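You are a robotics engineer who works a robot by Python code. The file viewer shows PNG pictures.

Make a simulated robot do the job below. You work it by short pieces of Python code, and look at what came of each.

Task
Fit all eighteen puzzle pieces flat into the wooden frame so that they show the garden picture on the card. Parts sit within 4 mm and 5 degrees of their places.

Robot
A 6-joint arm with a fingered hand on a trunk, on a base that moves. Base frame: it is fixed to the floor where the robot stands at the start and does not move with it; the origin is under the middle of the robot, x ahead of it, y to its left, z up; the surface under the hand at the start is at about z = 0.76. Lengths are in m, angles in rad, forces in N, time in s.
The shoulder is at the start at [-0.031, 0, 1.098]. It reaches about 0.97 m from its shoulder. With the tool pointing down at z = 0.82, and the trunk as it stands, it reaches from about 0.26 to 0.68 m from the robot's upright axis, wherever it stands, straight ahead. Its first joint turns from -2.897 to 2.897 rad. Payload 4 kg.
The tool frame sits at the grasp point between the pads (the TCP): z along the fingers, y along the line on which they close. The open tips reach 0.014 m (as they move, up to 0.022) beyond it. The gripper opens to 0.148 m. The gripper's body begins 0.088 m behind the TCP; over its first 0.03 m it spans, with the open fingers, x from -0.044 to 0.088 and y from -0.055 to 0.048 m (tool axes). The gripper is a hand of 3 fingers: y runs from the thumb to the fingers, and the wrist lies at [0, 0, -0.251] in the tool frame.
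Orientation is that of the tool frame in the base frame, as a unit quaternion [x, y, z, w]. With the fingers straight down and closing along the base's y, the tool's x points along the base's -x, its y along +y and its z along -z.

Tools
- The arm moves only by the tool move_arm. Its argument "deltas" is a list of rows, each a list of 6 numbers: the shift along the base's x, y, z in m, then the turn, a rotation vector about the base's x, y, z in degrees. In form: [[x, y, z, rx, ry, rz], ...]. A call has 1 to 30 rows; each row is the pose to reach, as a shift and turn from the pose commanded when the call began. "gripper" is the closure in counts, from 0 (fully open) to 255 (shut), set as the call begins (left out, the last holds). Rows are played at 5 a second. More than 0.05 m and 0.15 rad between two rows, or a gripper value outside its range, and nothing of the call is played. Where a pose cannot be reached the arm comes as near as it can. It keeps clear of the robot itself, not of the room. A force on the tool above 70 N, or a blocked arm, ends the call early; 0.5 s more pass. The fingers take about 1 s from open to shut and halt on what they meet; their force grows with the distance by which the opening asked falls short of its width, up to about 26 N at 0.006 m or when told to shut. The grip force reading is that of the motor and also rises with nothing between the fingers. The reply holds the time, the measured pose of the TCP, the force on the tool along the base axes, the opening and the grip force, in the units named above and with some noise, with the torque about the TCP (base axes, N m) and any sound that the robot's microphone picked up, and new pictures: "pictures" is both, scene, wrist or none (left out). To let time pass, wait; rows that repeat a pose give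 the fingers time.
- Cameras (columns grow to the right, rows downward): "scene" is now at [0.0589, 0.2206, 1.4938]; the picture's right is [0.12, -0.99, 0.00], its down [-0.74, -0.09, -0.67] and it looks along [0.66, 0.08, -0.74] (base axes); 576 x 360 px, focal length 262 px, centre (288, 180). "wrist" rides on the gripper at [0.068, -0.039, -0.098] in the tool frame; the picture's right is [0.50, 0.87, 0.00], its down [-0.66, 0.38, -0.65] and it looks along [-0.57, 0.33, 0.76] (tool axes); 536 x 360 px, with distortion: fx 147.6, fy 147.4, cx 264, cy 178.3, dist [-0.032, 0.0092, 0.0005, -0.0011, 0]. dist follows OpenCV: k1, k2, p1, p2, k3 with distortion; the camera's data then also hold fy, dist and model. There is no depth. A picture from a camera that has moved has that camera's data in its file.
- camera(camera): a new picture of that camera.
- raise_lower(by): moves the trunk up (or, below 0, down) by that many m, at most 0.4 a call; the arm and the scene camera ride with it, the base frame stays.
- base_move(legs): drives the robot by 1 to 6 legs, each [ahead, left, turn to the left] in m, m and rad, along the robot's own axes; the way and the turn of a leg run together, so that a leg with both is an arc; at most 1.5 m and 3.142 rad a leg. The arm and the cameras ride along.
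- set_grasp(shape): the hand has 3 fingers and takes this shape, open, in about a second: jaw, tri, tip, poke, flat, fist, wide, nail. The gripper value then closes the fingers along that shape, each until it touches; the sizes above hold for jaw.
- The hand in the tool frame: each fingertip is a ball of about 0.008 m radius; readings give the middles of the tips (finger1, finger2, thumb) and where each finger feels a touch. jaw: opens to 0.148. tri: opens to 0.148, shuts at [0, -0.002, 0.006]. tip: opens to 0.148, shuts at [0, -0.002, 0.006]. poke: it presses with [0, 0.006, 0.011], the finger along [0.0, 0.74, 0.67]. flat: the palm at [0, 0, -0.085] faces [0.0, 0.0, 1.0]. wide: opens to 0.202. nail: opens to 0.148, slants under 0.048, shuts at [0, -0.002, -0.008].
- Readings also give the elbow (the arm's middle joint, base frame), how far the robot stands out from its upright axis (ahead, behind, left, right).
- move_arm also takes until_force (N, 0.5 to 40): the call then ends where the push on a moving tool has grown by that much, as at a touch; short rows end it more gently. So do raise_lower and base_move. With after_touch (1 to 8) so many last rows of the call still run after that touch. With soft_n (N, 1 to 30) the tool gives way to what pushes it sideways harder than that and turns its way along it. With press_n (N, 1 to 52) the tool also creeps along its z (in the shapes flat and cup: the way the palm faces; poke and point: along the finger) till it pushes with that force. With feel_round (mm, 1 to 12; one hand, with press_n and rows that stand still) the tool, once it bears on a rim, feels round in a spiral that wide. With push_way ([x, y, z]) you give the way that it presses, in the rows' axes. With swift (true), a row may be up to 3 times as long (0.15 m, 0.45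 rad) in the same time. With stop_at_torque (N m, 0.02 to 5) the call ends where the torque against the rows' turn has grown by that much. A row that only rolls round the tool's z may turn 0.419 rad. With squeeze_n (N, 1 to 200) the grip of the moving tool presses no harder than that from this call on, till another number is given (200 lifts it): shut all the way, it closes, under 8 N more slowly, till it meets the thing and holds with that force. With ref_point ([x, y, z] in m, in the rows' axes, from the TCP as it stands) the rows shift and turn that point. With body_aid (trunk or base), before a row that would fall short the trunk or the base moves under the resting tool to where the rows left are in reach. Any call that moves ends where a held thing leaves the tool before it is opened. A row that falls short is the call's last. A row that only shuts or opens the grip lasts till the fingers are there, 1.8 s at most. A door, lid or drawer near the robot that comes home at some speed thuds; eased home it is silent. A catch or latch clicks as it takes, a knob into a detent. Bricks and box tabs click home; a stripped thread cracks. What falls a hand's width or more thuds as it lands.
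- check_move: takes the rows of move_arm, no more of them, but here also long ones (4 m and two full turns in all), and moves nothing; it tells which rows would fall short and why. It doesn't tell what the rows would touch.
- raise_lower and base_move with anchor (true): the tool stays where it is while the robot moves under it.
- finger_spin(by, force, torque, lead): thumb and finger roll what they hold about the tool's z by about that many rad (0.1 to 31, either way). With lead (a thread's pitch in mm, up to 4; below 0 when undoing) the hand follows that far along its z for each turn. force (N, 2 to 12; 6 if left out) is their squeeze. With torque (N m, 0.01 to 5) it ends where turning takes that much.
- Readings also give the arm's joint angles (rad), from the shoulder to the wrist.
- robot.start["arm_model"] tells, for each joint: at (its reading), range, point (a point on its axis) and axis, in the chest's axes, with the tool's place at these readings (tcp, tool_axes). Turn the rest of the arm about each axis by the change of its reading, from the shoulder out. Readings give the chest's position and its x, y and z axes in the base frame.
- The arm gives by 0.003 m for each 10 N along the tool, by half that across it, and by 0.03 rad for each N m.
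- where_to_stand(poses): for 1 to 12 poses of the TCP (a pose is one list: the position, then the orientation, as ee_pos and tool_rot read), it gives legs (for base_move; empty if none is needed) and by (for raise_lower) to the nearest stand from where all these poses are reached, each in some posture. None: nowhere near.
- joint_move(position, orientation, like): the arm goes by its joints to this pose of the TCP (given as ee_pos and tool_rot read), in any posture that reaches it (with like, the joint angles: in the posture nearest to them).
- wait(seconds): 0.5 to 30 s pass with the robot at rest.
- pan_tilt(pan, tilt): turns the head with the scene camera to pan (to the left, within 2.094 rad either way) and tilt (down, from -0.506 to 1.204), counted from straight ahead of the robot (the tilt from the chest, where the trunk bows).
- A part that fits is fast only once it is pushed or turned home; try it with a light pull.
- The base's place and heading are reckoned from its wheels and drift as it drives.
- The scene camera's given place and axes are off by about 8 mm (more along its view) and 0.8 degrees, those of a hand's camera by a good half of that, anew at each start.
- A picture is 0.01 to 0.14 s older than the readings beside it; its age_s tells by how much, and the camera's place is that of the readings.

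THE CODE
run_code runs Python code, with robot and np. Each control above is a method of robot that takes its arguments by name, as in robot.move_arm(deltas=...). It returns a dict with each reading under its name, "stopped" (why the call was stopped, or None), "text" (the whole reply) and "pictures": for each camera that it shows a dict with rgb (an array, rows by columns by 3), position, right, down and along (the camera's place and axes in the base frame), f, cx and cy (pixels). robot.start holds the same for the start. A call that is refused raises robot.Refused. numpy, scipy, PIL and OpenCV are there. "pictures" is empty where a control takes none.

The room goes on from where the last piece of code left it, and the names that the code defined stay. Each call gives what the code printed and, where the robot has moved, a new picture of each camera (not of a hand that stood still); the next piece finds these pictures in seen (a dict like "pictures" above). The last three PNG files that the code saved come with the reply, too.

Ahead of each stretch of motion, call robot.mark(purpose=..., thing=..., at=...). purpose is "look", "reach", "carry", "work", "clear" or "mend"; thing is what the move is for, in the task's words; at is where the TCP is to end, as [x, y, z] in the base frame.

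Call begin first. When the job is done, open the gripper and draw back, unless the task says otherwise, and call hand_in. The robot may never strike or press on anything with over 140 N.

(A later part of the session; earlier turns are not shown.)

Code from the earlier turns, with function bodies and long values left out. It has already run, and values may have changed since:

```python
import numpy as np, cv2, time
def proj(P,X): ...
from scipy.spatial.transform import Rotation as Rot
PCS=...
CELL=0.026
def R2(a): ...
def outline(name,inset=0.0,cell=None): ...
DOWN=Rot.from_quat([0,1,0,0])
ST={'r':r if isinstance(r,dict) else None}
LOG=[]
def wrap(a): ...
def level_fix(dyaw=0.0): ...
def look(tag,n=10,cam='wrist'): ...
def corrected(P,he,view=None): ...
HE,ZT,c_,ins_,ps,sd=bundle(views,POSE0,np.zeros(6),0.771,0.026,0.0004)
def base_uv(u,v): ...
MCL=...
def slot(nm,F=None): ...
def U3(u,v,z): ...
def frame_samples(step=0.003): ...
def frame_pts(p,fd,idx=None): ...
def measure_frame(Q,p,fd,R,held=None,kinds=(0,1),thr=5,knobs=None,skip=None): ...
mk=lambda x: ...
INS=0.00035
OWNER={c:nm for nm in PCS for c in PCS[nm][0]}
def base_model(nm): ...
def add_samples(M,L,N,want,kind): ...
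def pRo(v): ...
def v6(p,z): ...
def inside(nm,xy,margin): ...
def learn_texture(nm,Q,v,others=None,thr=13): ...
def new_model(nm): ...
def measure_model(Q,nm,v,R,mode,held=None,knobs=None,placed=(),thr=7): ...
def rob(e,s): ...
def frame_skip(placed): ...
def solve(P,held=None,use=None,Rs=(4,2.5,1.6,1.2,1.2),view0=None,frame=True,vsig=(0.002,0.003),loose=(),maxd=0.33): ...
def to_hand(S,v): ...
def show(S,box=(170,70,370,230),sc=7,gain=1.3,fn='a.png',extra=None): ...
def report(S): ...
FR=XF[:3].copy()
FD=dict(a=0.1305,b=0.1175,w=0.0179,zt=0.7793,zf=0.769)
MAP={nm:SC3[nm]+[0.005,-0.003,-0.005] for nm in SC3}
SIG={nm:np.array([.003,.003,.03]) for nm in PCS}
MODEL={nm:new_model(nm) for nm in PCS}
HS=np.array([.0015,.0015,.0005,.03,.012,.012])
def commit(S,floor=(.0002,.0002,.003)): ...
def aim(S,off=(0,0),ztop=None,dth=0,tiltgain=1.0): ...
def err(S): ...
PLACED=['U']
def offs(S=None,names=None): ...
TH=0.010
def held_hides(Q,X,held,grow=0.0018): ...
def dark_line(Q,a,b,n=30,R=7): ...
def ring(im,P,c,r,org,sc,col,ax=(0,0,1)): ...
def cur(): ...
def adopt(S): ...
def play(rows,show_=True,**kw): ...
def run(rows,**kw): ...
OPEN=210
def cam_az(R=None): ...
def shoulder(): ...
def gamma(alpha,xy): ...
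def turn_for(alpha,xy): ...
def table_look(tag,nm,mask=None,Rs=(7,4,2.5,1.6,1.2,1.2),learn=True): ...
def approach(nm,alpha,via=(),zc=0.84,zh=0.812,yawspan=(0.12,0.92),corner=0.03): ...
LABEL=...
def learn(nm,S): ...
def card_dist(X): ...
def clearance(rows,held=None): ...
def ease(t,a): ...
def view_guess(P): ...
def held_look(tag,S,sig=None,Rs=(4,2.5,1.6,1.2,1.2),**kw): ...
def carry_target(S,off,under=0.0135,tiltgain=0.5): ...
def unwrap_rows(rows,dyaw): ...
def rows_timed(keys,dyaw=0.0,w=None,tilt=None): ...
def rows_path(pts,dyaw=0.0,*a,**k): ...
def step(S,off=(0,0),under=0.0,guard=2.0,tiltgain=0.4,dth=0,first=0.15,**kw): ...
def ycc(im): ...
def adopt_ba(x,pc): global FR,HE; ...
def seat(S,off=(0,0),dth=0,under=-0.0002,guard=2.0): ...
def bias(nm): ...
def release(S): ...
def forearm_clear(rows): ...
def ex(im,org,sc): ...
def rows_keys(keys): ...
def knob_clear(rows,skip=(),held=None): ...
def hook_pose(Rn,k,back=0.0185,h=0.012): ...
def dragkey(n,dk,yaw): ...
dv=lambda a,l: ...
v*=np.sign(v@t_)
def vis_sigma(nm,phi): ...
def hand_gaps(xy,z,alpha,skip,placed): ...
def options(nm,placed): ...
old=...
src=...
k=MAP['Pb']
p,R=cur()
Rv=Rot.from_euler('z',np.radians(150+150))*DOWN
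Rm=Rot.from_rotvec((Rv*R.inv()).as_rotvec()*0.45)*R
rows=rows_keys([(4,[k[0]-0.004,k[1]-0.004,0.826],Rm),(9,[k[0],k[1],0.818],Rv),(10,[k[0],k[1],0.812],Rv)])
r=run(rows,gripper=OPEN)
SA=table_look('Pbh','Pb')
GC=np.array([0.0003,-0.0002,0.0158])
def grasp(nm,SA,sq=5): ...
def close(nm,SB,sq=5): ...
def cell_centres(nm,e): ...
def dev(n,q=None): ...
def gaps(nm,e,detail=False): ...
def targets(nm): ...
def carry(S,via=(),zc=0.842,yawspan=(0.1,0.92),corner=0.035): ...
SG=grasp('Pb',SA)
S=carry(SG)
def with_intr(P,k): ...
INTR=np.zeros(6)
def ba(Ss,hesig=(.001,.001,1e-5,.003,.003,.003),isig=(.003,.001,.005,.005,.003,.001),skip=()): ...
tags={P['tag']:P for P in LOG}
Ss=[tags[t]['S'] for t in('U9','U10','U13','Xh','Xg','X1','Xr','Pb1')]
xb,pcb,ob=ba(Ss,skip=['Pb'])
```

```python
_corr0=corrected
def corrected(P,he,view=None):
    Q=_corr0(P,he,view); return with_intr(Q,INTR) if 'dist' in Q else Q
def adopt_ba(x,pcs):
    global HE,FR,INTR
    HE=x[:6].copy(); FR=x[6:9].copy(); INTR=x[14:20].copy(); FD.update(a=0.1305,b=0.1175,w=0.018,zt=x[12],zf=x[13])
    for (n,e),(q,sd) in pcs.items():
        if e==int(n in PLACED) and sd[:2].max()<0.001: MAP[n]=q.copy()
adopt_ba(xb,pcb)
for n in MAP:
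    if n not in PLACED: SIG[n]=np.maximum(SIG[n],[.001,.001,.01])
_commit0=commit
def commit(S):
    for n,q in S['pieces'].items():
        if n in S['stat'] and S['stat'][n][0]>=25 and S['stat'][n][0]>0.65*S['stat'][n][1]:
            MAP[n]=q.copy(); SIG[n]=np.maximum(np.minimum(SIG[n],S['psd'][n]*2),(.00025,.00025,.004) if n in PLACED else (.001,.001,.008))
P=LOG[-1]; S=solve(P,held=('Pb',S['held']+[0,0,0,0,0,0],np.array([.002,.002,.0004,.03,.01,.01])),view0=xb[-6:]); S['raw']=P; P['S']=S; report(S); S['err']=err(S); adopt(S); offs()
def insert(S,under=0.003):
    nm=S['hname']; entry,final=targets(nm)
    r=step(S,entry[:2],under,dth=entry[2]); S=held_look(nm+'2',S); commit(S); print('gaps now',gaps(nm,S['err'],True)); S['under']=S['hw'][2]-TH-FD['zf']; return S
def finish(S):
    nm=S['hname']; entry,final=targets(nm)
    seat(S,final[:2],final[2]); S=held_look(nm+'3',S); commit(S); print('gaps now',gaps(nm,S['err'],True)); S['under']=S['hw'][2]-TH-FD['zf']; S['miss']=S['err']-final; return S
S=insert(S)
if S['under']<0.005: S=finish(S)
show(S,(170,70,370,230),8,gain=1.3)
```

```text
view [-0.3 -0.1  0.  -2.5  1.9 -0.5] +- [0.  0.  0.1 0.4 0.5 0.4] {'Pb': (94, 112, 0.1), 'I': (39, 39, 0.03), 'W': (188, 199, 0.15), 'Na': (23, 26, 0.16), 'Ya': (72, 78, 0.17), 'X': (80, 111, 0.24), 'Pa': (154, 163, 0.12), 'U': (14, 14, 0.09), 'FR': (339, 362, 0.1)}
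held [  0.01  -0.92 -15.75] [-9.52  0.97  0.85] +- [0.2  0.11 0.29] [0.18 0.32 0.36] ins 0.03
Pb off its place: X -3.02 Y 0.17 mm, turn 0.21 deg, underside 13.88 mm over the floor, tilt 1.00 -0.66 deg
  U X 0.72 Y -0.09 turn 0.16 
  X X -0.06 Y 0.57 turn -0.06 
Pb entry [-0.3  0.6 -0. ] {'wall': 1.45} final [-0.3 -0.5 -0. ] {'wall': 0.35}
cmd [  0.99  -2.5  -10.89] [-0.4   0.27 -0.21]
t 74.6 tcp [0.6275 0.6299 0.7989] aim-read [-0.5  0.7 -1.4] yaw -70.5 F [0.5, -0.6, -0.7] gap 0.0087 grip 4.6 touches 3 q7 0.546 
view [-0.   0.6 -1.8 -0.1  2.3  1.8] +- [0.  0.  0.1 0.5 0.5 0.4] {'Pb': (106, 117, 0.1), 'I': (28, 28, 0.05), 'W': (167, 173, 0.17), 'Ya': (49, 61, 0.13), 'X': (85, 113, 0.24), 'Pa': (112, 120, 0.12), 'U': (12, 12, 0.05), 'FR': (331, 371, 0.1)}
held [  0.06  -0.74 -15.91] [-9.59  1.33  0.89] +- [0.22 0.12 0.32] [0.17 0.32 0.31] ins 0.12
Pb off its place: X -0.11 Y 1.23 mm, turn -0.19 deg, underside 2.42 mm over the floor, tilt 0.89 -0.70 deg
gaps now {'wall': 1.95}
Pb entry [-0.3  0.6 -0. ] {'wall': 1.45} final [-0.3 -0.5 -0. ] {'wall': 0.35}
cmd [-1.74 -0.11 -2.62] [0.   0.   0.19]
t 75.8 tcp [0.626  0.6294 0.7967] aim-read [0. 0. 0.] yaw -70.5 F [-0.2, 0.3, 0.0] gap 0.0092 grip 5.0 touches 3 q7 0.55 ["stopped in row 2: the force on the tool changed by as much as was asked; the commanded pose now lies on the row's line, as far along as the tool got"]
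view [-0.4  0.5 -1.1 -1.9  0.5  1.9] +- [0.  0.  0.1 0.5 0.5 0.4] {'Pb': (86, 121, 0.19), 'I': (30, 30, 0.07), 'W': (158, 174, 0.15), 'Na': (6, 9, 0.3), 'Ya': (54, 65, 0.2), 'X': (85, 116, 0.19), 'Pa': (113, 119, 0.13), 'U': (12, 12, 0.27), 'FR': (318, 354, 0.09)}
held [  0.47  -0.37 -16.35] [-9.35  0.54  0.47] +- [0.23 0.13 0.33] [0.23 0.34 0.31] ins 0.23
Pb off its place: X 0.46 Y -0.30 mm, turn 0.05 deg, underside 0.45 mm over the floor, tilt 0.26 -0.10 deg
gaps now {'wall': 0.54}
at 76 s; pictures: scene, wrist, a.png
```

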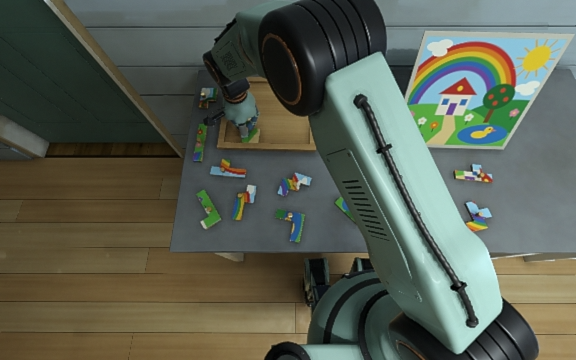

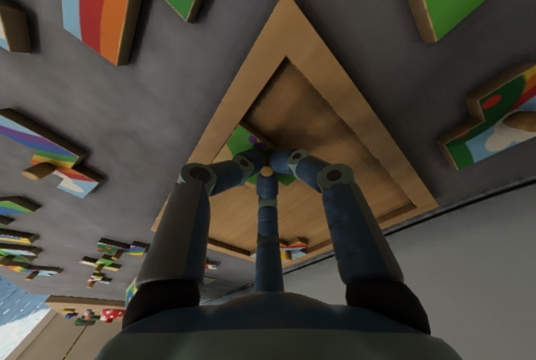

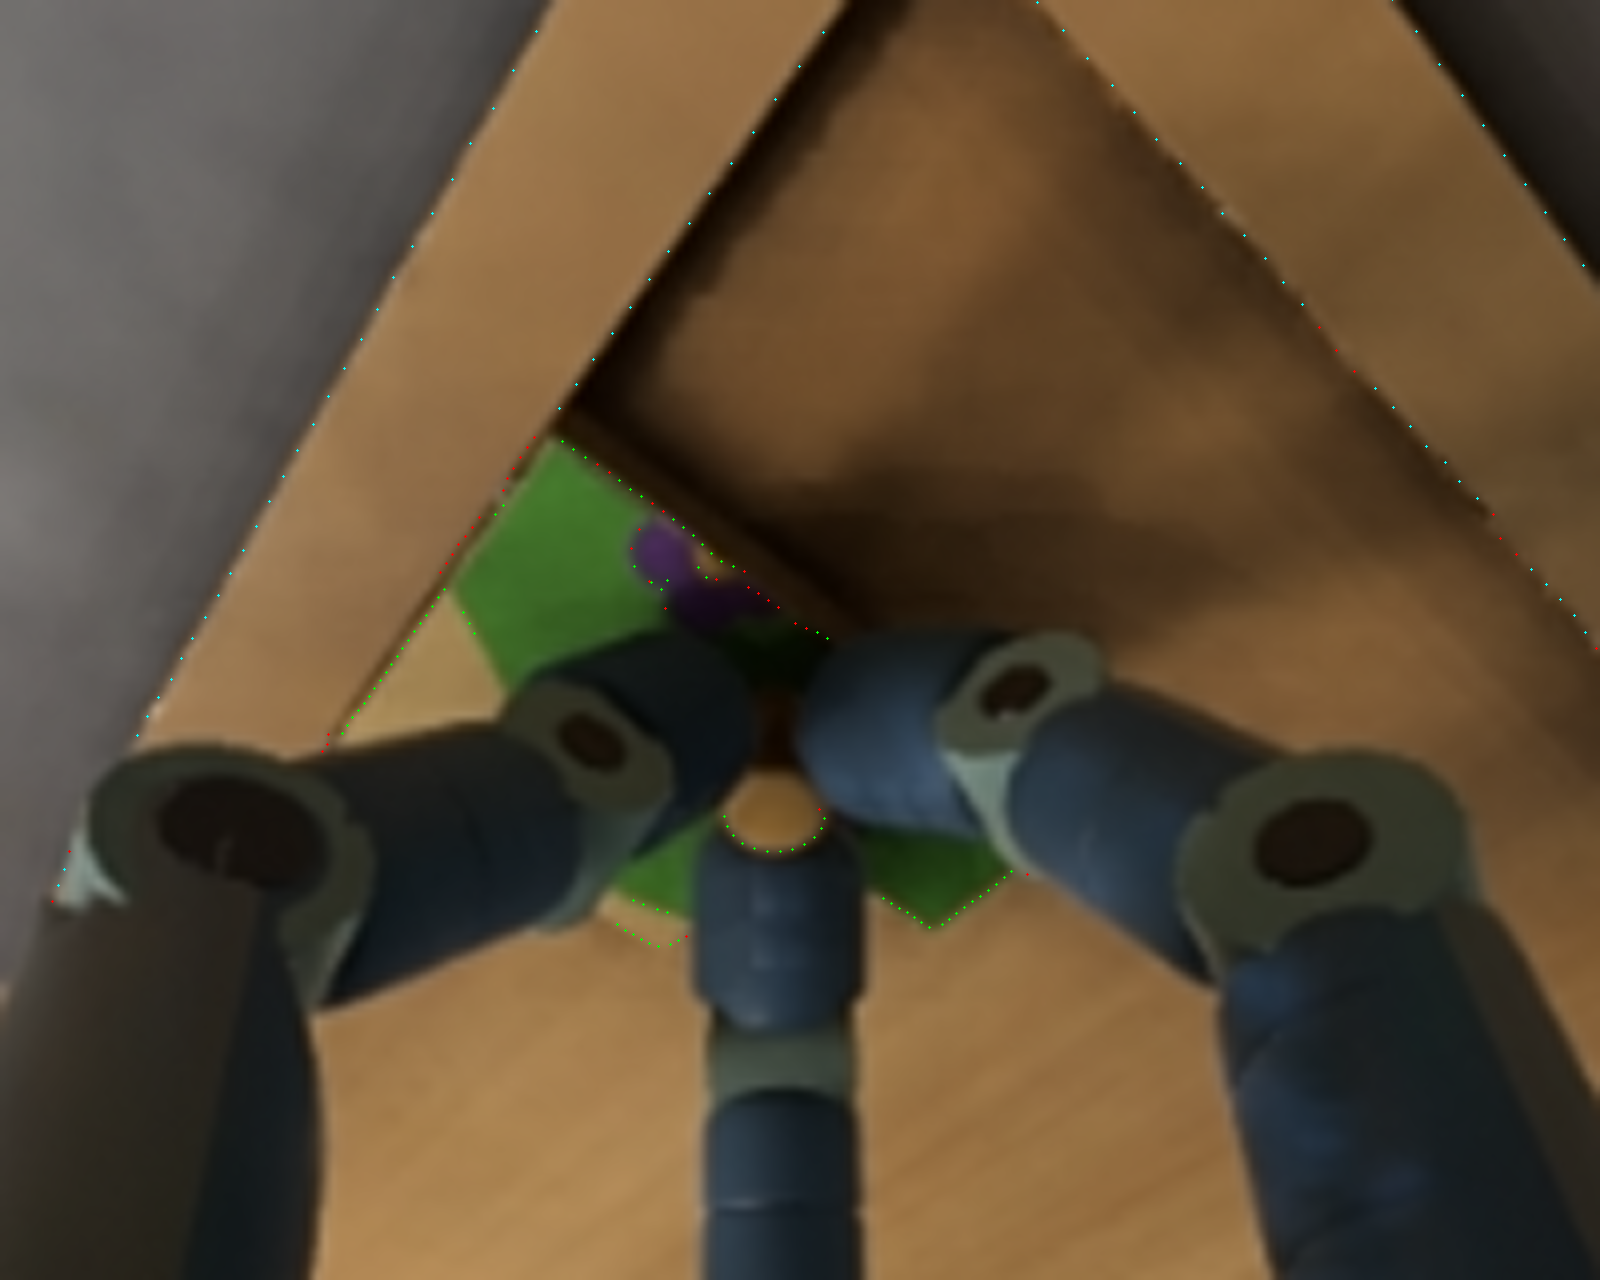

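```python
src=src.replace("ok&=~top|((mode=='held')&(Nw[:,:2]@cd>-0.1))","ok&=~top|((mode in('held','seated'))&(Nw[:,:2]@cd>-0.1))").replace("if mode!='held': ok&=~held_hides","if mode not in('held','seated'): ok&=~held_hides")
src=src.replace("np.r_[rob(np.concatenate(parts(x)),s_)/0.4,(x-x0)/sg]","np.r_[rob(np.concatenate(parts(x)),s_)/0.4,(x-x0)/sg,(hworld(x)[[2,4,5]]-[FD['zf']+TH,0,0])/[.00005,.001,.001] if P.get('seated') and held is not None else []]")
_cm=commit; exec(src); commit=_cm
def as_seated(S):
    P=S['raw']; P['seated']=True; S2=solve(P,held=(S['hname'],S['held'],HS),view0=S['view'],Rs=(2.5,1.6,1.2,1.2)); S2['raw']=P; P['S']=S2; S2['err']=err(S2); adopt(S2); print(S2['stat'][S['hname']],gaps(S['hname'],S2['err'],True)); return S2
def nudge(S,final):
    d,D=aim(S,final[:2],None,final[2],0.0); rv=np.degrees(D.as_rotvec()); print('nudge',(d*1e3).round(2),rv.round(2))
    play([[d[0],d[1],0,*rv]],until_force=2.5)
    P=look(S['hname']+'n'); P['mask']=MCL; P['epoch']={n:int(n in PLACED) for n in PCS}
    return as_seated(dict(raw=P,hname=S['hname'],held=S['held'],view=view_guess(P)*0.7))
def reach_of(nm,e): 
    c=outline(nm); return np.linalg.norm(e[:2]+e[2]*np.stack([-c[:,1],c[:,0]],-1),axis=1).max()
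S=as_seated(S); entry,final=targets('Pb')
if reach_of('Pb',S['err']-final)>0.0006: S=nudge(S,final)
SR=release(S); show(SR,(170,70,370,230),8,gain=1.3)
```

```text
Pb off its place: X 0.63 Y -0.35 mm, turn 0.07 deg, underside 0.01 mm over the floor, tilt 0.00 0.00 deg
(68, 83, 0.15) {'wall': 0.48}
Pb entry [-0.3  0.6 -0. ] {'wall': 1.45} final [-0.3 -0.5 -0. ] {'wall': 0.35}
nudge [-0.31  0.89  0.  ] [ 0.    0.   -0.07]
t 76.5 tcp [0.6246 0.6295 0.7956] aim-read [ 0.7  1.3 -0. ] yaw -70.4 F [0.5, 0.3, 0.8] gap 0.0101 grip 5.2 touches 3 q7 0.55 
Pb off its place: X -0.27 Y -0.37 mm, turn -0.45 deg, underside 0.00 mm over the floor, tilt 0.00 0.00 deg
(67, 81, 0.12) {'wall': 0.17}
t 77.8 tcp [0.6246 0.6295 0.7956] aim-read [ 0.8  1.4 -0.1] yaw -70.4 F [-0.4, 0.5, -0.2] gap 0.0248 grip 0.1 touches 0 q7 0.55 ['mean force: [-0.12, -0.26, 0.16]']
view [ 0.8  1.4 -0.2 -0.3  1.2 -0.2] +- [0.  0.  0.1 0.5 0.5 0.4] {'I': (30, 30, 0.06), 'W': (154, 174, 0.18), 'Na': (5, 10, 0.4), 'Ya': (55, 68, 0.18), 'X': (85, 114, 0.14), 'Pa': (116, 120, 0.09), 'Pb': (83, 93, 0.1), 'U': (12, 12, 0.08), 'FR': (302, 351, 0.11)}
  U X 0.75 Y -0.14 turn 0.15 ((12, 12, 0.08), array([0.24, 0.45, 0.29]))
  X X -0.76 Y 0.69 turn -0.04 ((85, 114, 0.14), array([0.21, 0.21, 0.26]))
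  Pb X -0.32 Y -0.61 turn -0.48 ((83, 93, 0.1), array([0.15, 0.1 , 0.18]))
at 78 s; pictures: scene, wrist, a.png
```

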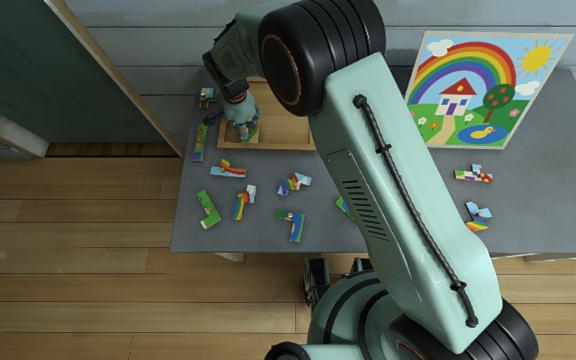

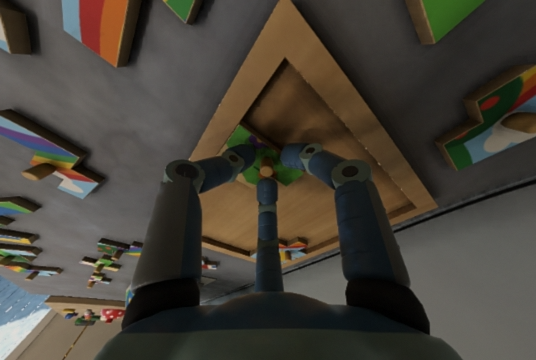

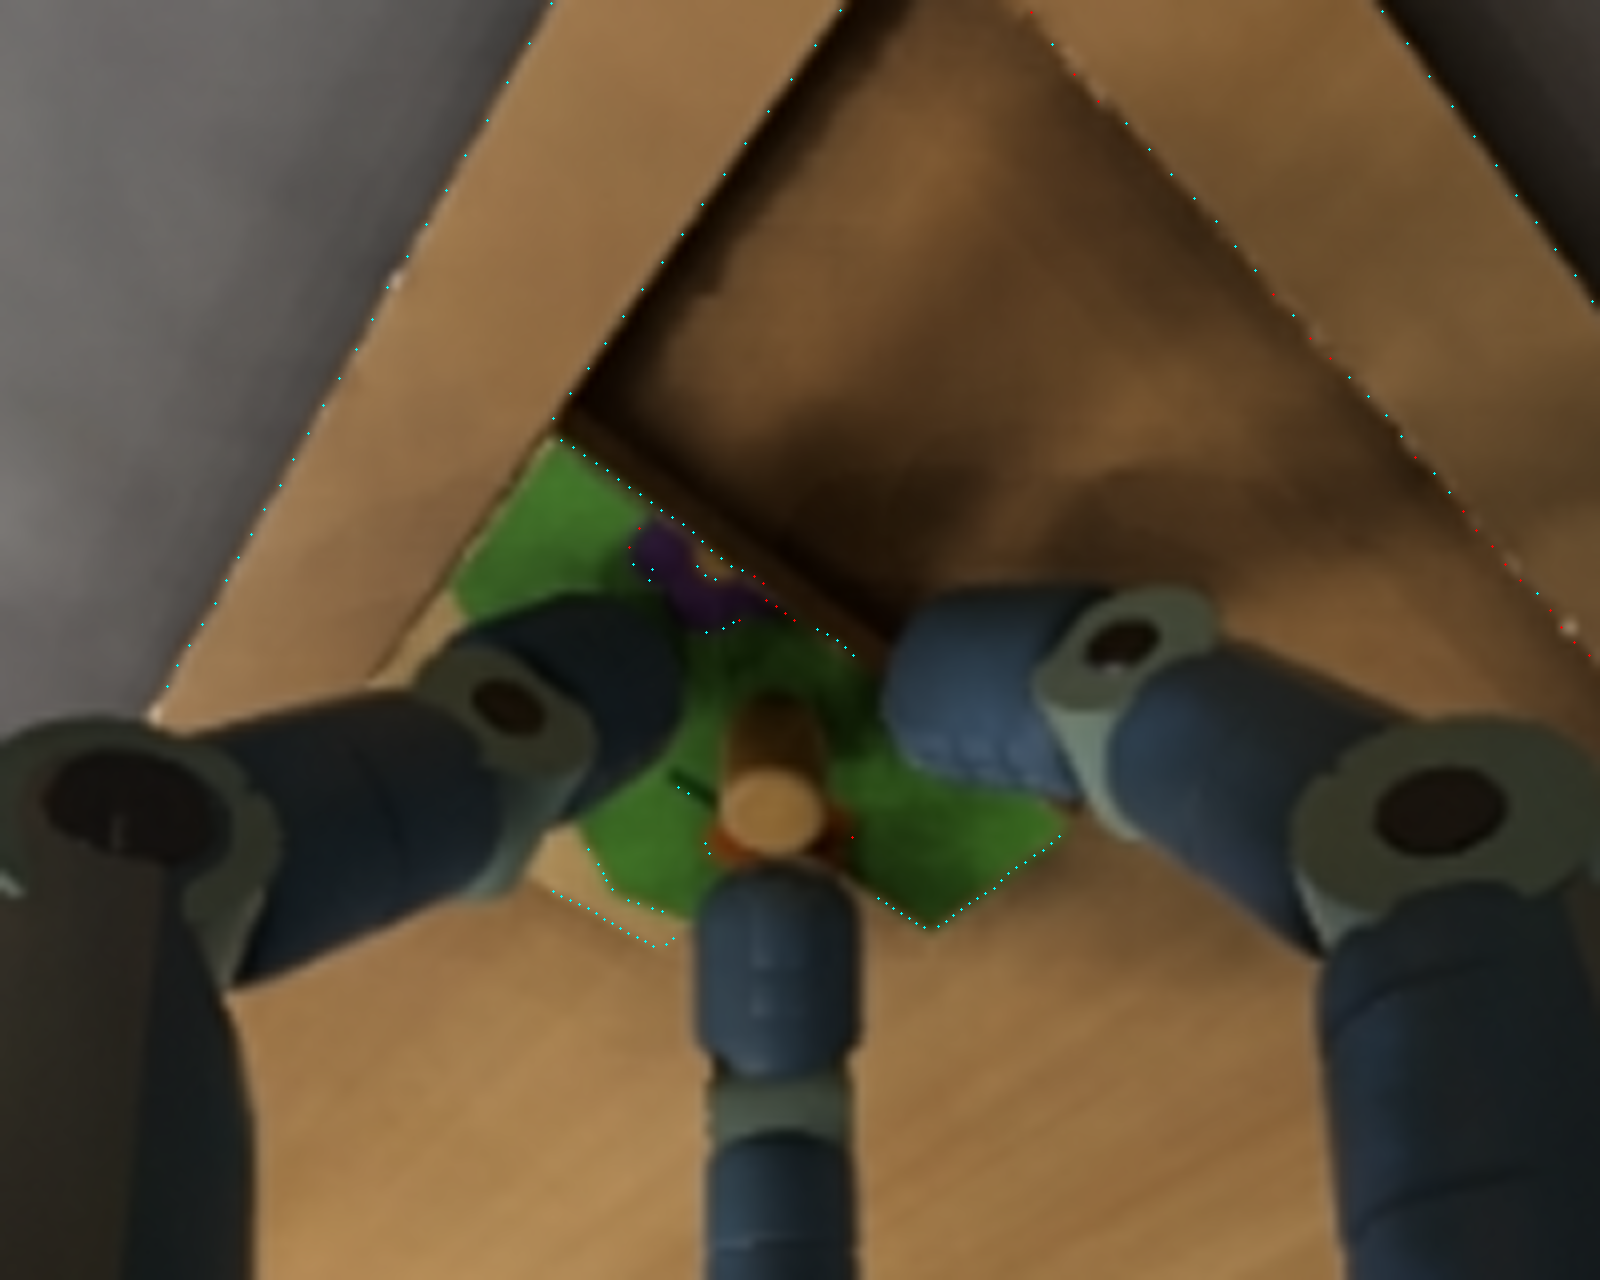

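```python
def set_dev(n,e): sl=slot(n); MAP[n]=np.r_[sl[:2]+R2(sl[2])@(np.array(e[:2])*1e-3),sl[2]+np.radians(e[2])]
set_dev('X',(0.1,0.7,-0.1)); set_dev('U',(0.65,0.05,0.1))
def commit(S):
    for n,q in S['pieces'].items():
        st=S['stat'].get(n)
        if not st or st[0]<25 or st[0]<0.65*st[1]: continue
        dist=np.linalg.norm(q[:2]-S['Q']['position'][:2])
        if n in PLACED:
            if dist>0.15: continue
            K=np.clip(1-(S['psd'][n]/SIG[n])**2,0,1)*(0.7 if dist<0.11 else 0.4)
            MAP[n]=MAP[n]+(q-MAP[n])*K.mean(); SIG[n]=np.array([.0005,.0005,.007])
        elif dist<0.25: MAP[n]=q.copy(); SIG[n]=np.maximum(np.minimum(SIG[n],S['psd'][n]*2),(.001,.001,.008))
for n in PLACED: SIG[n]=np.array([.0005,.0005,.007])
def approach(nm,alpha,via=(),zc=0.84,zh=0.812,yawspan=(0.15,0.92),corner=0.03):
    p,R=cur(); k=MAP[nm]; dy=turn_for(np.radians(alpha),k)
    pts=[[p[0],p[1],zc]]+[list(v) for v in via]+[[k[0],k[1],zc],[k[0],k[1],zh]]
    rows=rows_path(pts,dy,yawspan,level_fix(dy),vmax=0.045,wmax=0.145,corner=corner,nmin=8)
    w,c=clearance(rows); kc=knob_clear(rows); print('rows',len(rows),'turn %.0f'%np.degrees(dy),'wall %.3f card %.3f forearm %.3f knobs %.4f'%(w.min(),c.min(),forearm_clear(rows).min(),kc.min()))
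    assert w.min()>0.008 and c.min()>0.02 and kc.min()>0.002,(w.round(3),c.round(3),kc.round(3))
    robot.mark(purpose="reach",thing=LABEL[nm],at=[float(k[0]),float(k[1]),0.787])
    run(rows,gripper=OPEN); SIG[nm]=np.maximum(SIG[nm],[.003,.003,.03])
    S=table_look(nm+'h',nm); st=S['stat'][nm]; assert st[0]>60 and st[0]>0.75*st[1],st
    return S
SA=approach('V',135)
SG=grasp('V',SA)
S=carry(SG); show(S,(130,50,410,250),6,gain=1.3)
```

```text
rows 11 turn -5 wall 0.199 card 0.319 forearm 0.446 knobs 0.0048
t 80.4 tcp [0.3968 0.4415 0.812 ] aim-read [0.2 1.8 0. ] yaw -74.9 F [1.2, 0.5, 0.4] gap 0.0243 grip 0.2 touches 0 q7 1.246 
view [ 0.2  1.  -0.3  0.9 -0.1  0.8] +- [0.3 0.5 0.1 1.  0.4 1.8] {'W': (91, 91, 0.06), 'Na': (104, 110, 0.13), 'Ya': (62, 63, 0.1), 'Pb': (94, 107, 0.08), 'Lb': (109, 125, 0.13), 'V': (152, 159, 0.11), 'FR': (123, 124, 0.06)}
V at [0.3954 0.4443] -0.0 knob in tool [ 2.  -1.  40.7]
t 81.5 tcp [0.3973 0.4436 0.7878] aim-read [-1.6  0.4 -1.2] yaw -74.9 F [0.3, 0.9, -0.3] gap 0.0243 grip 0.0 touches 0 q7 1.62 
view [-1.2  0.5 -0.6  1.7  0.8  1.9] +- [0.3 0.4 0.1 1.  0.5 1.7] {'W': (93, 93, 0.09), 'Na': (99, 107, 0.11), 'Ya': (31, 35, 0.12), 'Pb': (61, 65, 0.09), 'Lb': (97, 110, 0.17), 'V': (102, 115, 0.08), 'FR': (87, 87, 0.08)}
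V at [0.3954 0.4441] -0.1 knob in tool [ 0.3 -0.7 16.4]
learned 33 19
t 82.6 tcp [0.3974 0.4437 0.7879] aim-read [-1.2  0.4 -0.6] yaw -74.9 F [-0.4, -0.1, 0.2] gap 0.0067 grip 4.7 touches 3 q7 1.621 ['mean force: [0.0, -0.07, 0.37]']
view [-1.2  0.4 -0.6  2.   0.8  2.4] +- [0.3 0.3 0.2 0.7 0.4 0.8] {'V': (149, 176, 0.11), 'W': (84, 84, 0.09), 'Na': (96, 107, 0.13), 'Ya': (35, 35, 0.1), 'Pb': (63, 65, 0.1), 'Lb': (89, 98, 0.17), 'FR': (96, 96, 0.1)}
held [ -0.21   0.96 -15.96] [74.08 -0.16  0.39] +- [0.16 0.08 0.21] [0.14 0.23 0.3 ] ins 0.06
V entry [ 0.5  0.6 -0. ] {'wall': 1.45} final [ 0.5 -0.5 -0. ] {'wall': 0.35}
rows 14 turn -79 wall 0.179 card 0.239 forearm 0.310 knobs 0.0295
t 85.8 tcp [0.654  0.4766 0.8083] aim-read [-0.6  0.  -0.1] yaw -154.0 F [1.3, -0.1, -0.1] gap 0.0071 grip 5.5 touches 3 q7 1.761 
view [-1.2 -0.4 -0.7  0.3  1.1 -0.7] +- [0.1 0.2 0.1 0.8 0.6 0.8] {'V': (165, 175, 0.11), 'W': (37, 38, 0.07), 'Na': (184, 194, 0.1), 'Ya': (74, 74, 0.14), 'Za': (152, 177, 0.12), 'Fb': (110, 125, 0.15), 'Pb': (45, 55, 0.1), 'U': (55, 74, 0.13), 'FR': (143, 143, 0.03)}
held [  0.12   1.6  -16.05] [72.68 -0.    1.71] +- [0.16 0.08 0.25] [0.16 0.28 0.33] ins 0.31
V off its place: X 1.47 Y -0.17 mm, turn -1.59 deg, underside 12.77 mm over the floor, tilt 0.47 -1.35 deg
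  U X 0.84 Y -0.24 turn 0.22 ((55, 74, 0.13), array([0.24, 0.17, 0.14]))
  Pb X -0.20 Y -0.37 turn -0.58 ((45, 55, 0.1), array([0.16, 0.22, 0.14]))
gaps now {'wall': 0.32}
at 86 s; pictures: scene, wrist, a.png
```

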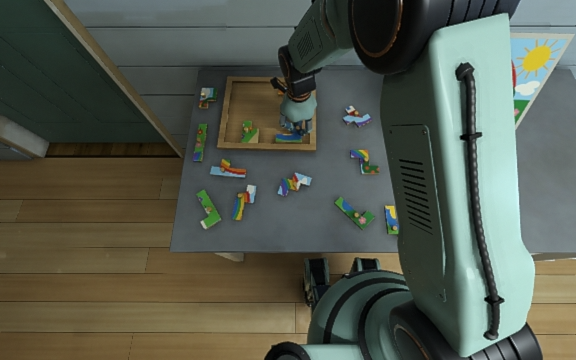

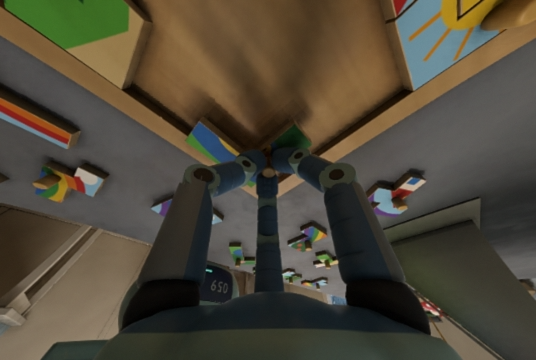

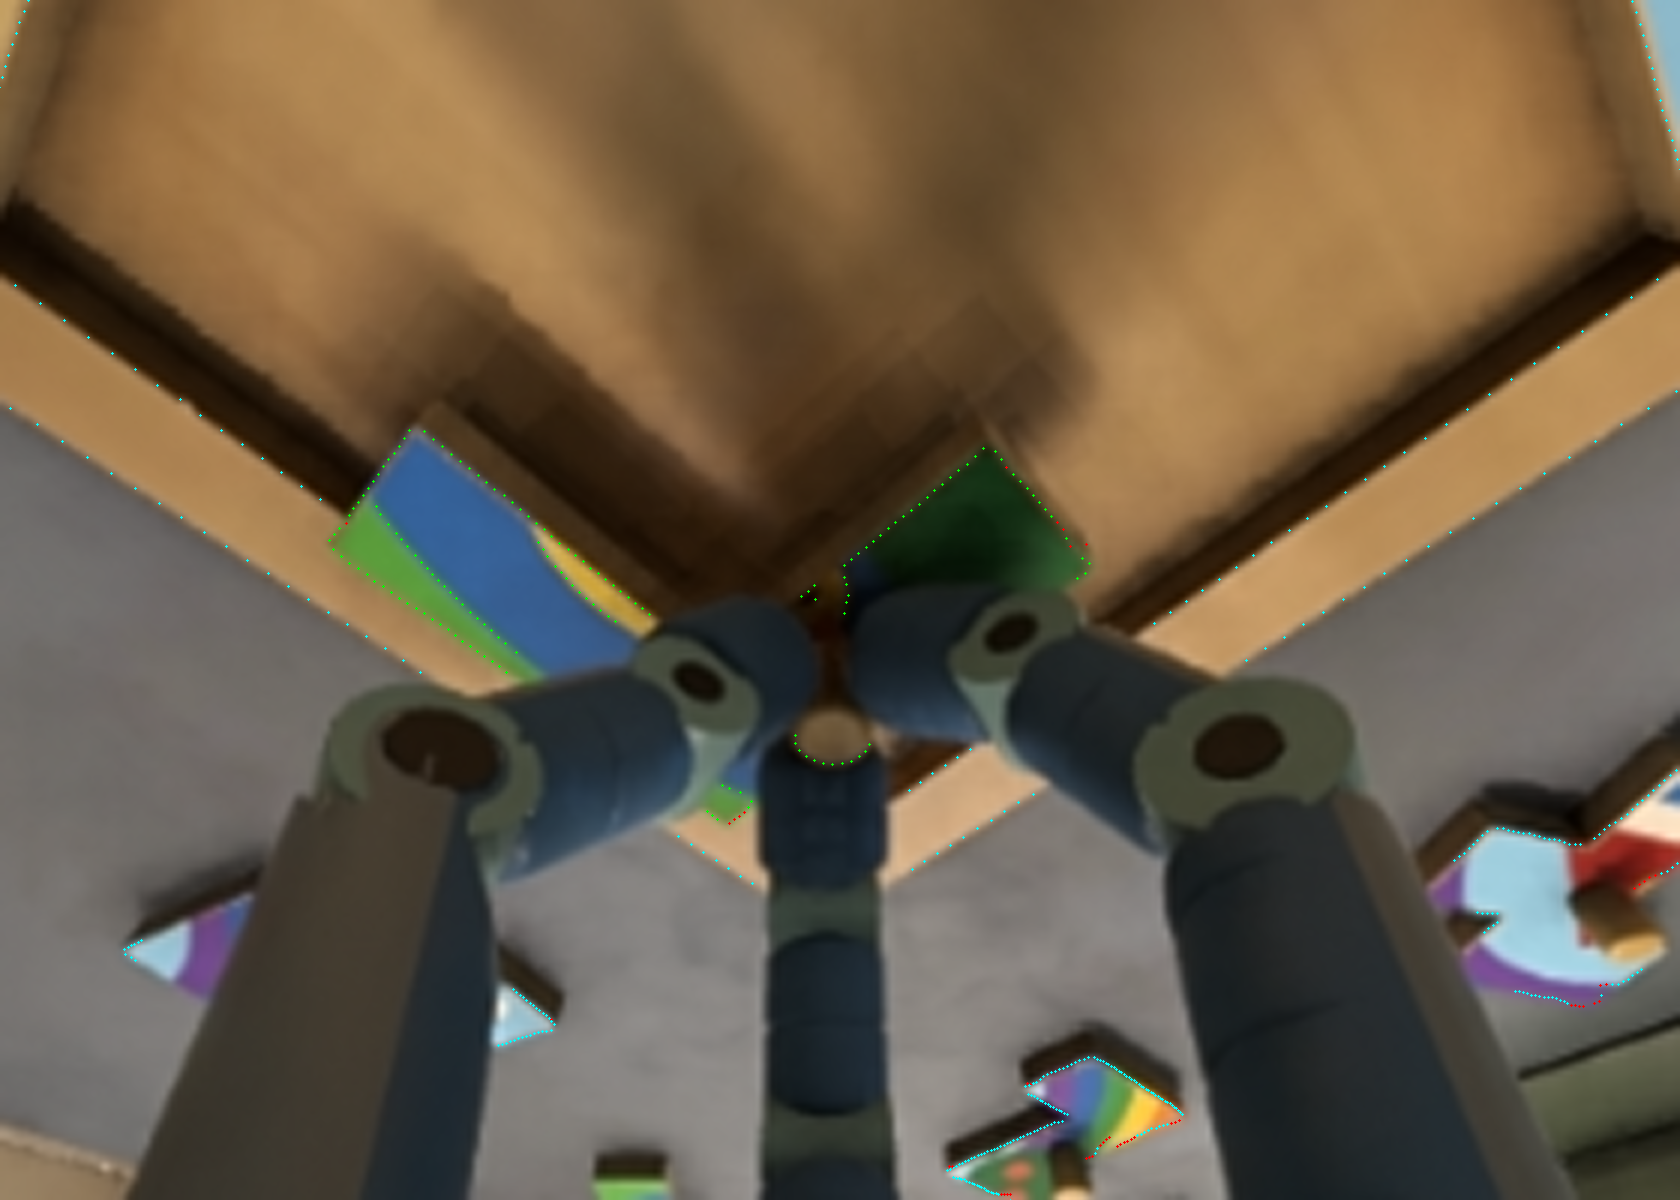

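```python
from scipy.optimize import linprog
ADJ={0:set(),1:set()}   # per axis: (low piece, high piece); 'L'/'H' are the walls
for (r_,c_),n in OWNER.items():
    for ax,(dr,dc) in{0:(0,1),1:(-1,0)}.items():
        hi=OWNER.get((r_+dr,c_+dc),'H'); lo=OWNER.get((r_-dr,c_-dc),'Lo')
        if hi!=n: ADJ[ax].add((n,hi))
        if lo!=n: ADJ[ax].add((lo,n))
def plan_lp(order,ax,cap=1.3,gmin=0.25):
    fix={n:dev(n)[ax]*1e3 for n in PLACED}; fix['H']=0.15; fix['Lo']=-0.15; m=len(order); ix={n:i for i,n in enumerate(order)}
    A=[];b=[]   # variables: final, entry, room (two tiers), |final|
    def row(lo,hi,vlo,vhi,extra,rhs):
        a=np.zeros(6*m); c=0.7-rhs
        if lo in ix: a[vlo*m+ix[lo]]+=1
        else: c-=fix[lo]
        if hi in ix: a[vhi*m+ix[hi]]-=1
        else: c+=fix[hi]
        for j,w in extra: a[j]+=w
        A.append(a); b.append(c)
    for lo,hi in ADJ[ax]:
        if lo not in ix and hi not in ix: continue
        late=lo if ix.get(lo,-1)>ix.get(hi,-1) else hi; j=ix[late]
        row(lo,hi,0,0,[(5*m+j,-1)],gmin); row(lo,hi,int(late==lo),int(late==hi),[(2*m+j,1),(3*m+j,1)],0)
    for j in range(m):
        for sgn in(1,-1): a=np.zeros(6*m); a[j]=sgn; a[4*m+j]=-1; A.append(a); b.append(0)
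    c=np.r_[np.zeros(2*m),np.full(m,-4.),np.full(m,-1.),np.full(m,0.15),np.full(m,20.)]
    r=linprog(c,A,b,bounds=[(-1.3,1.3)]*m+[(-2.5,2.5)]*m+[(-1,0.85)]*m+[(0,cap-0.85)]*m+[(0,2)]*m+[(0,2)]*m,method='highs')
    return r.fun,r.x[:m],r.x[2*m:3*m]+r.x[3*m:4*m]
def cost(order): return plan_lp(order,0)[0]+plan_lp(order,1)[0]
rng=np.random.default_rng(0); order=['Lb','Pa','Ya','Za','Nb','Na','Fb','W','Zb','T','Fa','Yb','I','La']; best=(cost(['V']+order),order); curc=best[0]; t0=time.time(); print(best)
while time.time()-t0<25:
    o2=list(order); i,j=rng.integers(0,len(o2),2); o2.insert(j,o2.pop(i)); c2=cost(['V']+o2)
    if c2<curc+0.25*(1-(time.time()-t0)/25)*rng.exponential(): order,curc=o2,c2
    if c2<best[0]-1e-6: best=(c2,o2)
print(best); ORDER=['V']+best[1]; lx,ly=plan_lp(ORDER,0),plan_lp(ORDER,1)
for i,n in enumerate(ORDER): print(n,'final',round(lx[1][i],2),round(ly[1][i],2),'room',round(lx[2][i],2),round(ly[2][i],2))
```

```text
(-106.46445600070612, ['Lb', 'Pa', 'Ya', 'Za', 'Nb', 'Na', 'Fb', 'W', 'Zb', 'T', 'Fa', 'Yb', 'I', 'La'])
(-108.43588099664058, ['I', 'Ya', 'La', 'Pa', 'Na', 'Fa', 'Yb', 'W', 'Nb', 'Lb', 'Za', 'Fb', 'Zb', 'T'])
V final 0.02 -0.15 room 1.3 1.3
I final -0.6 -0.0 room 1.3 1.3
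Ya final 0.55 0.25 room 1.3 0.43
La final -0.15 -0.53 room 0.86 1.3
Pa final 0.1 0.4 room 1.3 1.3
Na final 1.0 0.22 room 1.3 1.3
Fa final -0.15 -0.15 room 1.3 1.3
Yb final -0.6 -0.98 room 1.3 0.89
W final -0.6 -0.0 room 1.28 0.85
Nb final 0.47 -0.6 room 0.85 1.3
Lb final 0.02 -0.0 room 0.77 0.98
Za final 0.55 0.6 room 1.3 1.3
Fb final -1.05 0.6 room 1.28 1.3
Zb final 0.47 0.6 room 1.23 1.3
T final -0.0 -0.0 room 1.08 1.3
at 86 s; pictures: none, as the robot has not moved
```

```python
def bias(nm):
    o=[nm]+[n for n in ORDER if n not in PLACED and n!=nm]; keep=list(PLACED)
    if nm in PLACED: PLACED.remove(nm)
    b=np.array([plan_lp(o,0)[1][0],plan_lp(o,1)[1][0]])*1e-3; PLACED[:]=keep; return np.clip(b,-0.0007,0.0007)
def insert(S,under=0.003,entry=None,tiltgain=0.7):
    nm=S['hname']
    if entry is None: entry,final=targets(nm)
    r=step(S,entry[:2],under,dth=entry[2],tiltgain=tiltgain); S=held_look(nm+'2',S); commit(S); print('gaps now',gaps(nm,S['err'],True)); S['under']=S['hw'][2]-TH-FD['zf']; return S
def finish(S,tol=0.0007):
    nm=S['hname']; entry,final=targets(nm)
    r=seat(S,final[:2],final[2],under=-0.0001); S=held_look(nm+'3',S); S['under']=S['hw'][2]-TH-FD['zf']
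    if S['under']>0.0012: print('NOT SEATED'); return S,False
    S=as_seated(S); commit(S); miss=reach_of(nm,S['err']-final); print('miss %.2f'%(miss*1e3))
    if miss>tol: S=nudge(S,final); print('miss %.2f'%(reach_of(nm,S['err']-final)*1e3))
    return S,True
S=insert(S); ok=False
if S['under']<0.005: S,ok=finish(S)
if ok: S=release(S)
show(S,(150,70,390,230),7,gain=1.3)
```

```text
V entry [ 0.   0.6 -0. ] {'wall': 1.45} final [ 0.  -0.2 -0. ] {'wall': 0.65}
cmd [ 0.72  1.67 -9.77] [-0.35  0.94  1.59]
t 86.8 tcp [0.6521 0.4783 0.7991] aim-read [ 1.4 -0.3 -1.3] yaw -152.8 F [1.5, -0.3, -0.2] gap 0.0069 grip 5.1 touches 3 q7 1.724 
view [ 1.1  0.1 -0.7  0.2  0.8  2.3] +- [0.1 0.2 0.1 0.8 0.6 0.8] {'V': (150, 177, 0.12), 'W': (40, 40, 0.1), 'Na': (177, 191, 0.15), 'Ya': (63, 64, 0.17), 'Za': (152, 175, 0.13), 'Fb': (91, 111, 0.13), 'Pb': (44, 49, 0.12), 'U': (54, 75, 0.16), 'FR': (142, 142, 0.05)}
held [ -0.44   1.47 -15.57] [73.58  0.84  1.33] +- [0.23 0.08 0.31] [0.18 0.27 0.29] ins 0.06
V off its place: X -0.82 Y 0.77 mm, turn 0.73 deg, underside 3.99 mm over the floor, tilt -0.66 -0.21 deg
gaps now {'wall': 0.79}
V entry [ 0.1  0.6 -0. ] {'wall': 1.45} final [ 0.1 -0.2 -0. ] {'wall': 0.65}
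cmd [-0.77 -1.07 -4.09] [ 0.    0.   -0.73]
t 87.6 tcp [0.6532 0.4782 0.7941] aim-read [-0.9 -0.8  0.2] yaw -153.2 F [-0.9, -0.4, 0.2] gap 0.0069 grip 5.2 touches 3 q7 1.733 
view [-0.9  0.1  0.  -0.6  2.2  0.5] +- [0.1 0.2 0.1 0.8 0.6 0.8] {'V': (129, 177, 0.12), 'W': (43, 44, 0.04), 'Na': (175, 188, 0.11), 'Ya': (61, 61, 0.13), 'Za': (142, 172, 0.14), 'Fb': (100, 122, 0.19), 'Pb': (44, 48, 0.07), 'U': (57, 73, 0.16), 'FR': (138, 138, 0.04)}
held [ -0.52   1.51 -15.25] [73.71  0.24  1.25] +- [0.22 0.1  0.29] [0.16 0.31 0.37] ins -0.07
V off its place: X -0.81 Y 0.07 mm, turn 0.29 deg, underside 0.08 mm over the floor, tilt -0.21 0.21 deg
V off its place: X -0.82 Y 0.10 mm, turn 0.32 deg, underside 0.00 mm over the floor, tilt -0.01 0.00 deg
(131, 150, 0.09) {'wall': 0.58}
miss 1.20
nudge [-0.13 -0.95  0.  ] [ 0.    0.   -0.32]
t 88.2 tcp [0.6522 0.4768 0.7962] aim-read [ 0.   0.5 -2. ] yaw -153.2 F [0.0, 0.0, 0.1] gap 0.0069 grip 4.8 touches 3 q7 1.731 
V off its place: X 0.90 Y -0.50 mm, turn 0.07 deg, underside 0.00 mm over the floor, tilt -0.00 -0.00 deg
(133, 153, 0.1) {'wall': 0.27}
miss 0.93
t 89.2 tcp [0.6521 0.4767 0.7961] aim-read [-0.2 -0.4 -1.9] yaw -153.2 F [-0.1, -0.4, 0.1] gap 0.0248 grip 0.0 touches 0 q7 1.731 ['mean force: [0.13, 0.17, 0.22]']
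view [-0.3 -0.4 -2.   2.7  1.   0.2] +- [0.1 0.1 0.1 0.8 0.6 0.8] {'W': (46, 46, 0.04), 'Na': (176, 189, 0.09), 'Ya': (56, 58, 0.15), 'Za': (151, 175, 0.13), 'Fb': (76, 89, 0.19), 'Pb': (45, 46, 0.07), 'V': (104, 118, 0.1), 'U': (52, 72, 0.12), 'FR': (137, 137, 0.05)}
  U X 0.90 Y -0.64 turn 0.13 ((52, 72, 0.12), array([0.2 , 0.16, 0.13]))
  Pb X 0.14 Y 0.04 turn -0.70 ((45, 46, 0.07), array([0.14, 0.19, 0.11]))
  V X 0.84 Y -0.36 turn 0.20 ((104, 118, 0.1), array([0.13, 0.13, 0.11]))
at 89 s; pictures: scene, wrist, a.png
```

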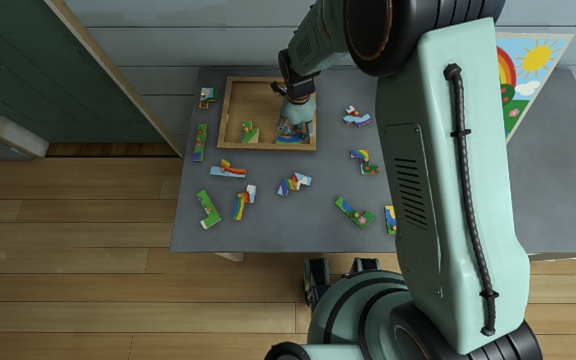

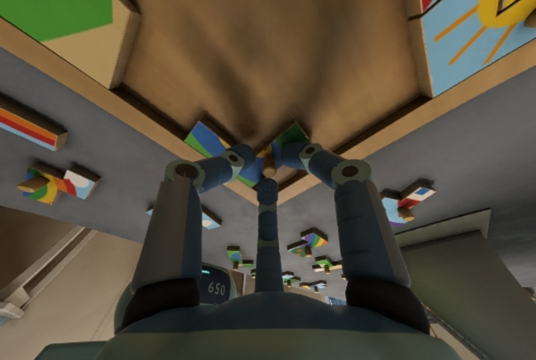

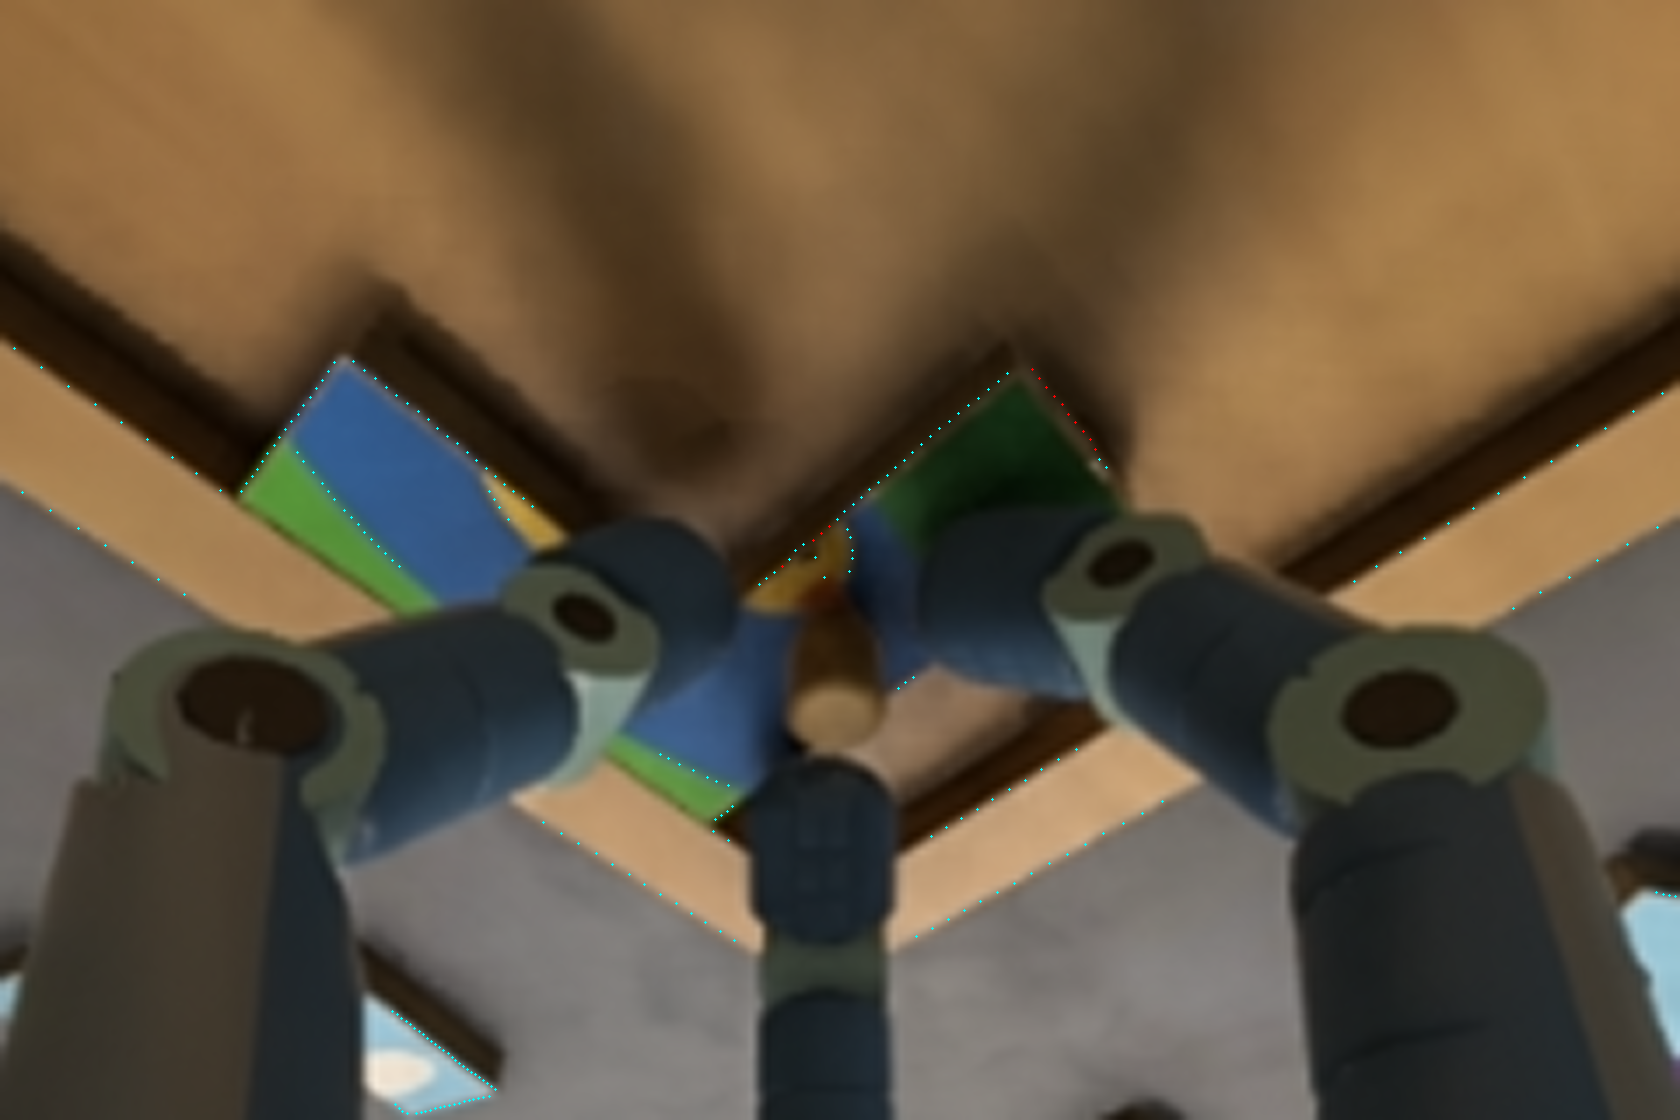

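```python
set_dev('U',(0.7,0.0,0.1)); set_dev('Pb',(-0.15,-0.4,-0.55))
robot.mark(purpose="mend",thing=LABEL['V'],at=[float(v) for v in cur()[0]])
def regrip(nm,SR):
    inh=to_hand(SR,v6(SR['pieces'][nm],FD['zf']+TH)); r=play([[0,0,0,0,0,0]],gripper=255,squeeze_n=5)
    P=look(nm+'rc'); P['mask']=MCL; P['epoch']={n:int(n in PLACED) for n in PCS}
    return as_seated(dict(raw=P,hname=nm,held=inh,view=view_guess(P)))
S=regrip('V',S); final=np.array([0,-0.0003,0])
if reach_of('V',S['err']-final)>0.0005: S=nudge(S,final)
print(ST['r']['joint angles'])
```

```text
t 90.5 tcp [0.6523 0.4766 0.796 ] aim-read [-0.5 -0.3 -1.9] yaw -153.2 F [1.5, -0.4, -0.1] gap 0.0069 grip 3.6 touches 3 q7 1.731 ['mean force: [0.41, 0.04, 0.09]']
V off its place: X 0.81 Y -0.77 mm, turn 0.05 deg, underside 0.01 mm over the floor, tilt -0.01 -0.00 deg
(130, 151, 0.1) {'wall': 0.02}
nudge [0.32 0.88 0.  ] [ 0.    0.   -0.05]
t 91.0 tcp [0.6528 0.478  0.7946] aim-read [-0.4 -0.7 -0.6] yaw -153.7 F [1.1, -0.2, 0.7] gap 0.0069 grip 3.4 touches 3 q7 1.742 
V off its place: X -0.11 Y -0.77 mm, turn 0.02 deg, underside -0.00 mm over the floor, tilt -0.01 -0.00 deg
(125, 153, 0.13) {'wall': 0.06}
[-0.349, 0.719, 0.0, 1.691, -0.086, 0.613, 1.742]
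at 91 s; pictures: scene, wrist
```

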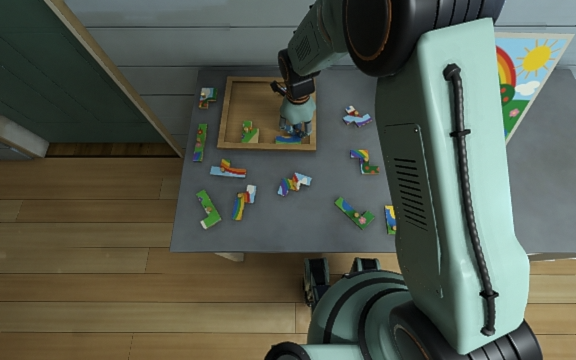

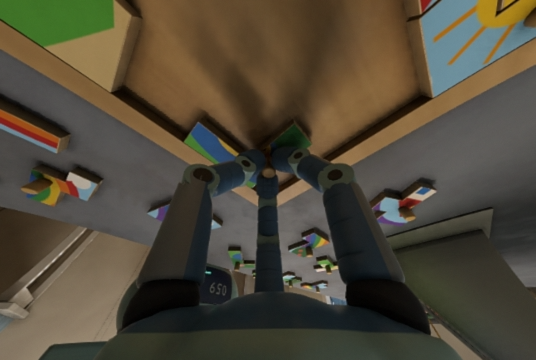

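```python
import inspect
S=release(S)
print(PLACED)
```

```text
t 92.0 tcp [0.6526 0.478  0.7947] aim-read [-0.5 -0.6 -0.5] yaw -153.7 F [0.2, -0.4, 0.3] gap 0.0251 grip 0.0 touches 0 q7 1.742 ['mean force: [0.56, 0.15, -0.16]']
view [-0.7 -0.5 -0.5  1.6  1.6  1.2] +- [0.1 0.1 0.1 0.7 0.6 0.8] {'W': (50, 51, 0.03), 'Na': (179, 189, 0.1), 'Ya': (62, 62, 0.15), 'Za': (141, 177, 0.1), 'Fb': (79, 93, 0.18), 'Pb': (45, 48, 0.08), 'V': (104, 118, 0.09), 'U': (55, 72, 0.17), 'FR': (136, 136, 0.04)}
  U X 0.88 Y -0.42 turn 0.18 ((55, 72, 0.17), array([0.21, 0.16, 0.13]))
  Pb X 0.03 Y -0.01 turn -0.65 ((45, 48, 0.08), array([0.15, 0.19, 0.11]))
  V X -0.37 Y -0.45 turn 0.22 ((104, 118, 0.09), array([0.14, 0.12, 0.12]))
['U', 'X', 'Pb', 'V']
at 92 s; pictures: scene, wrist
```

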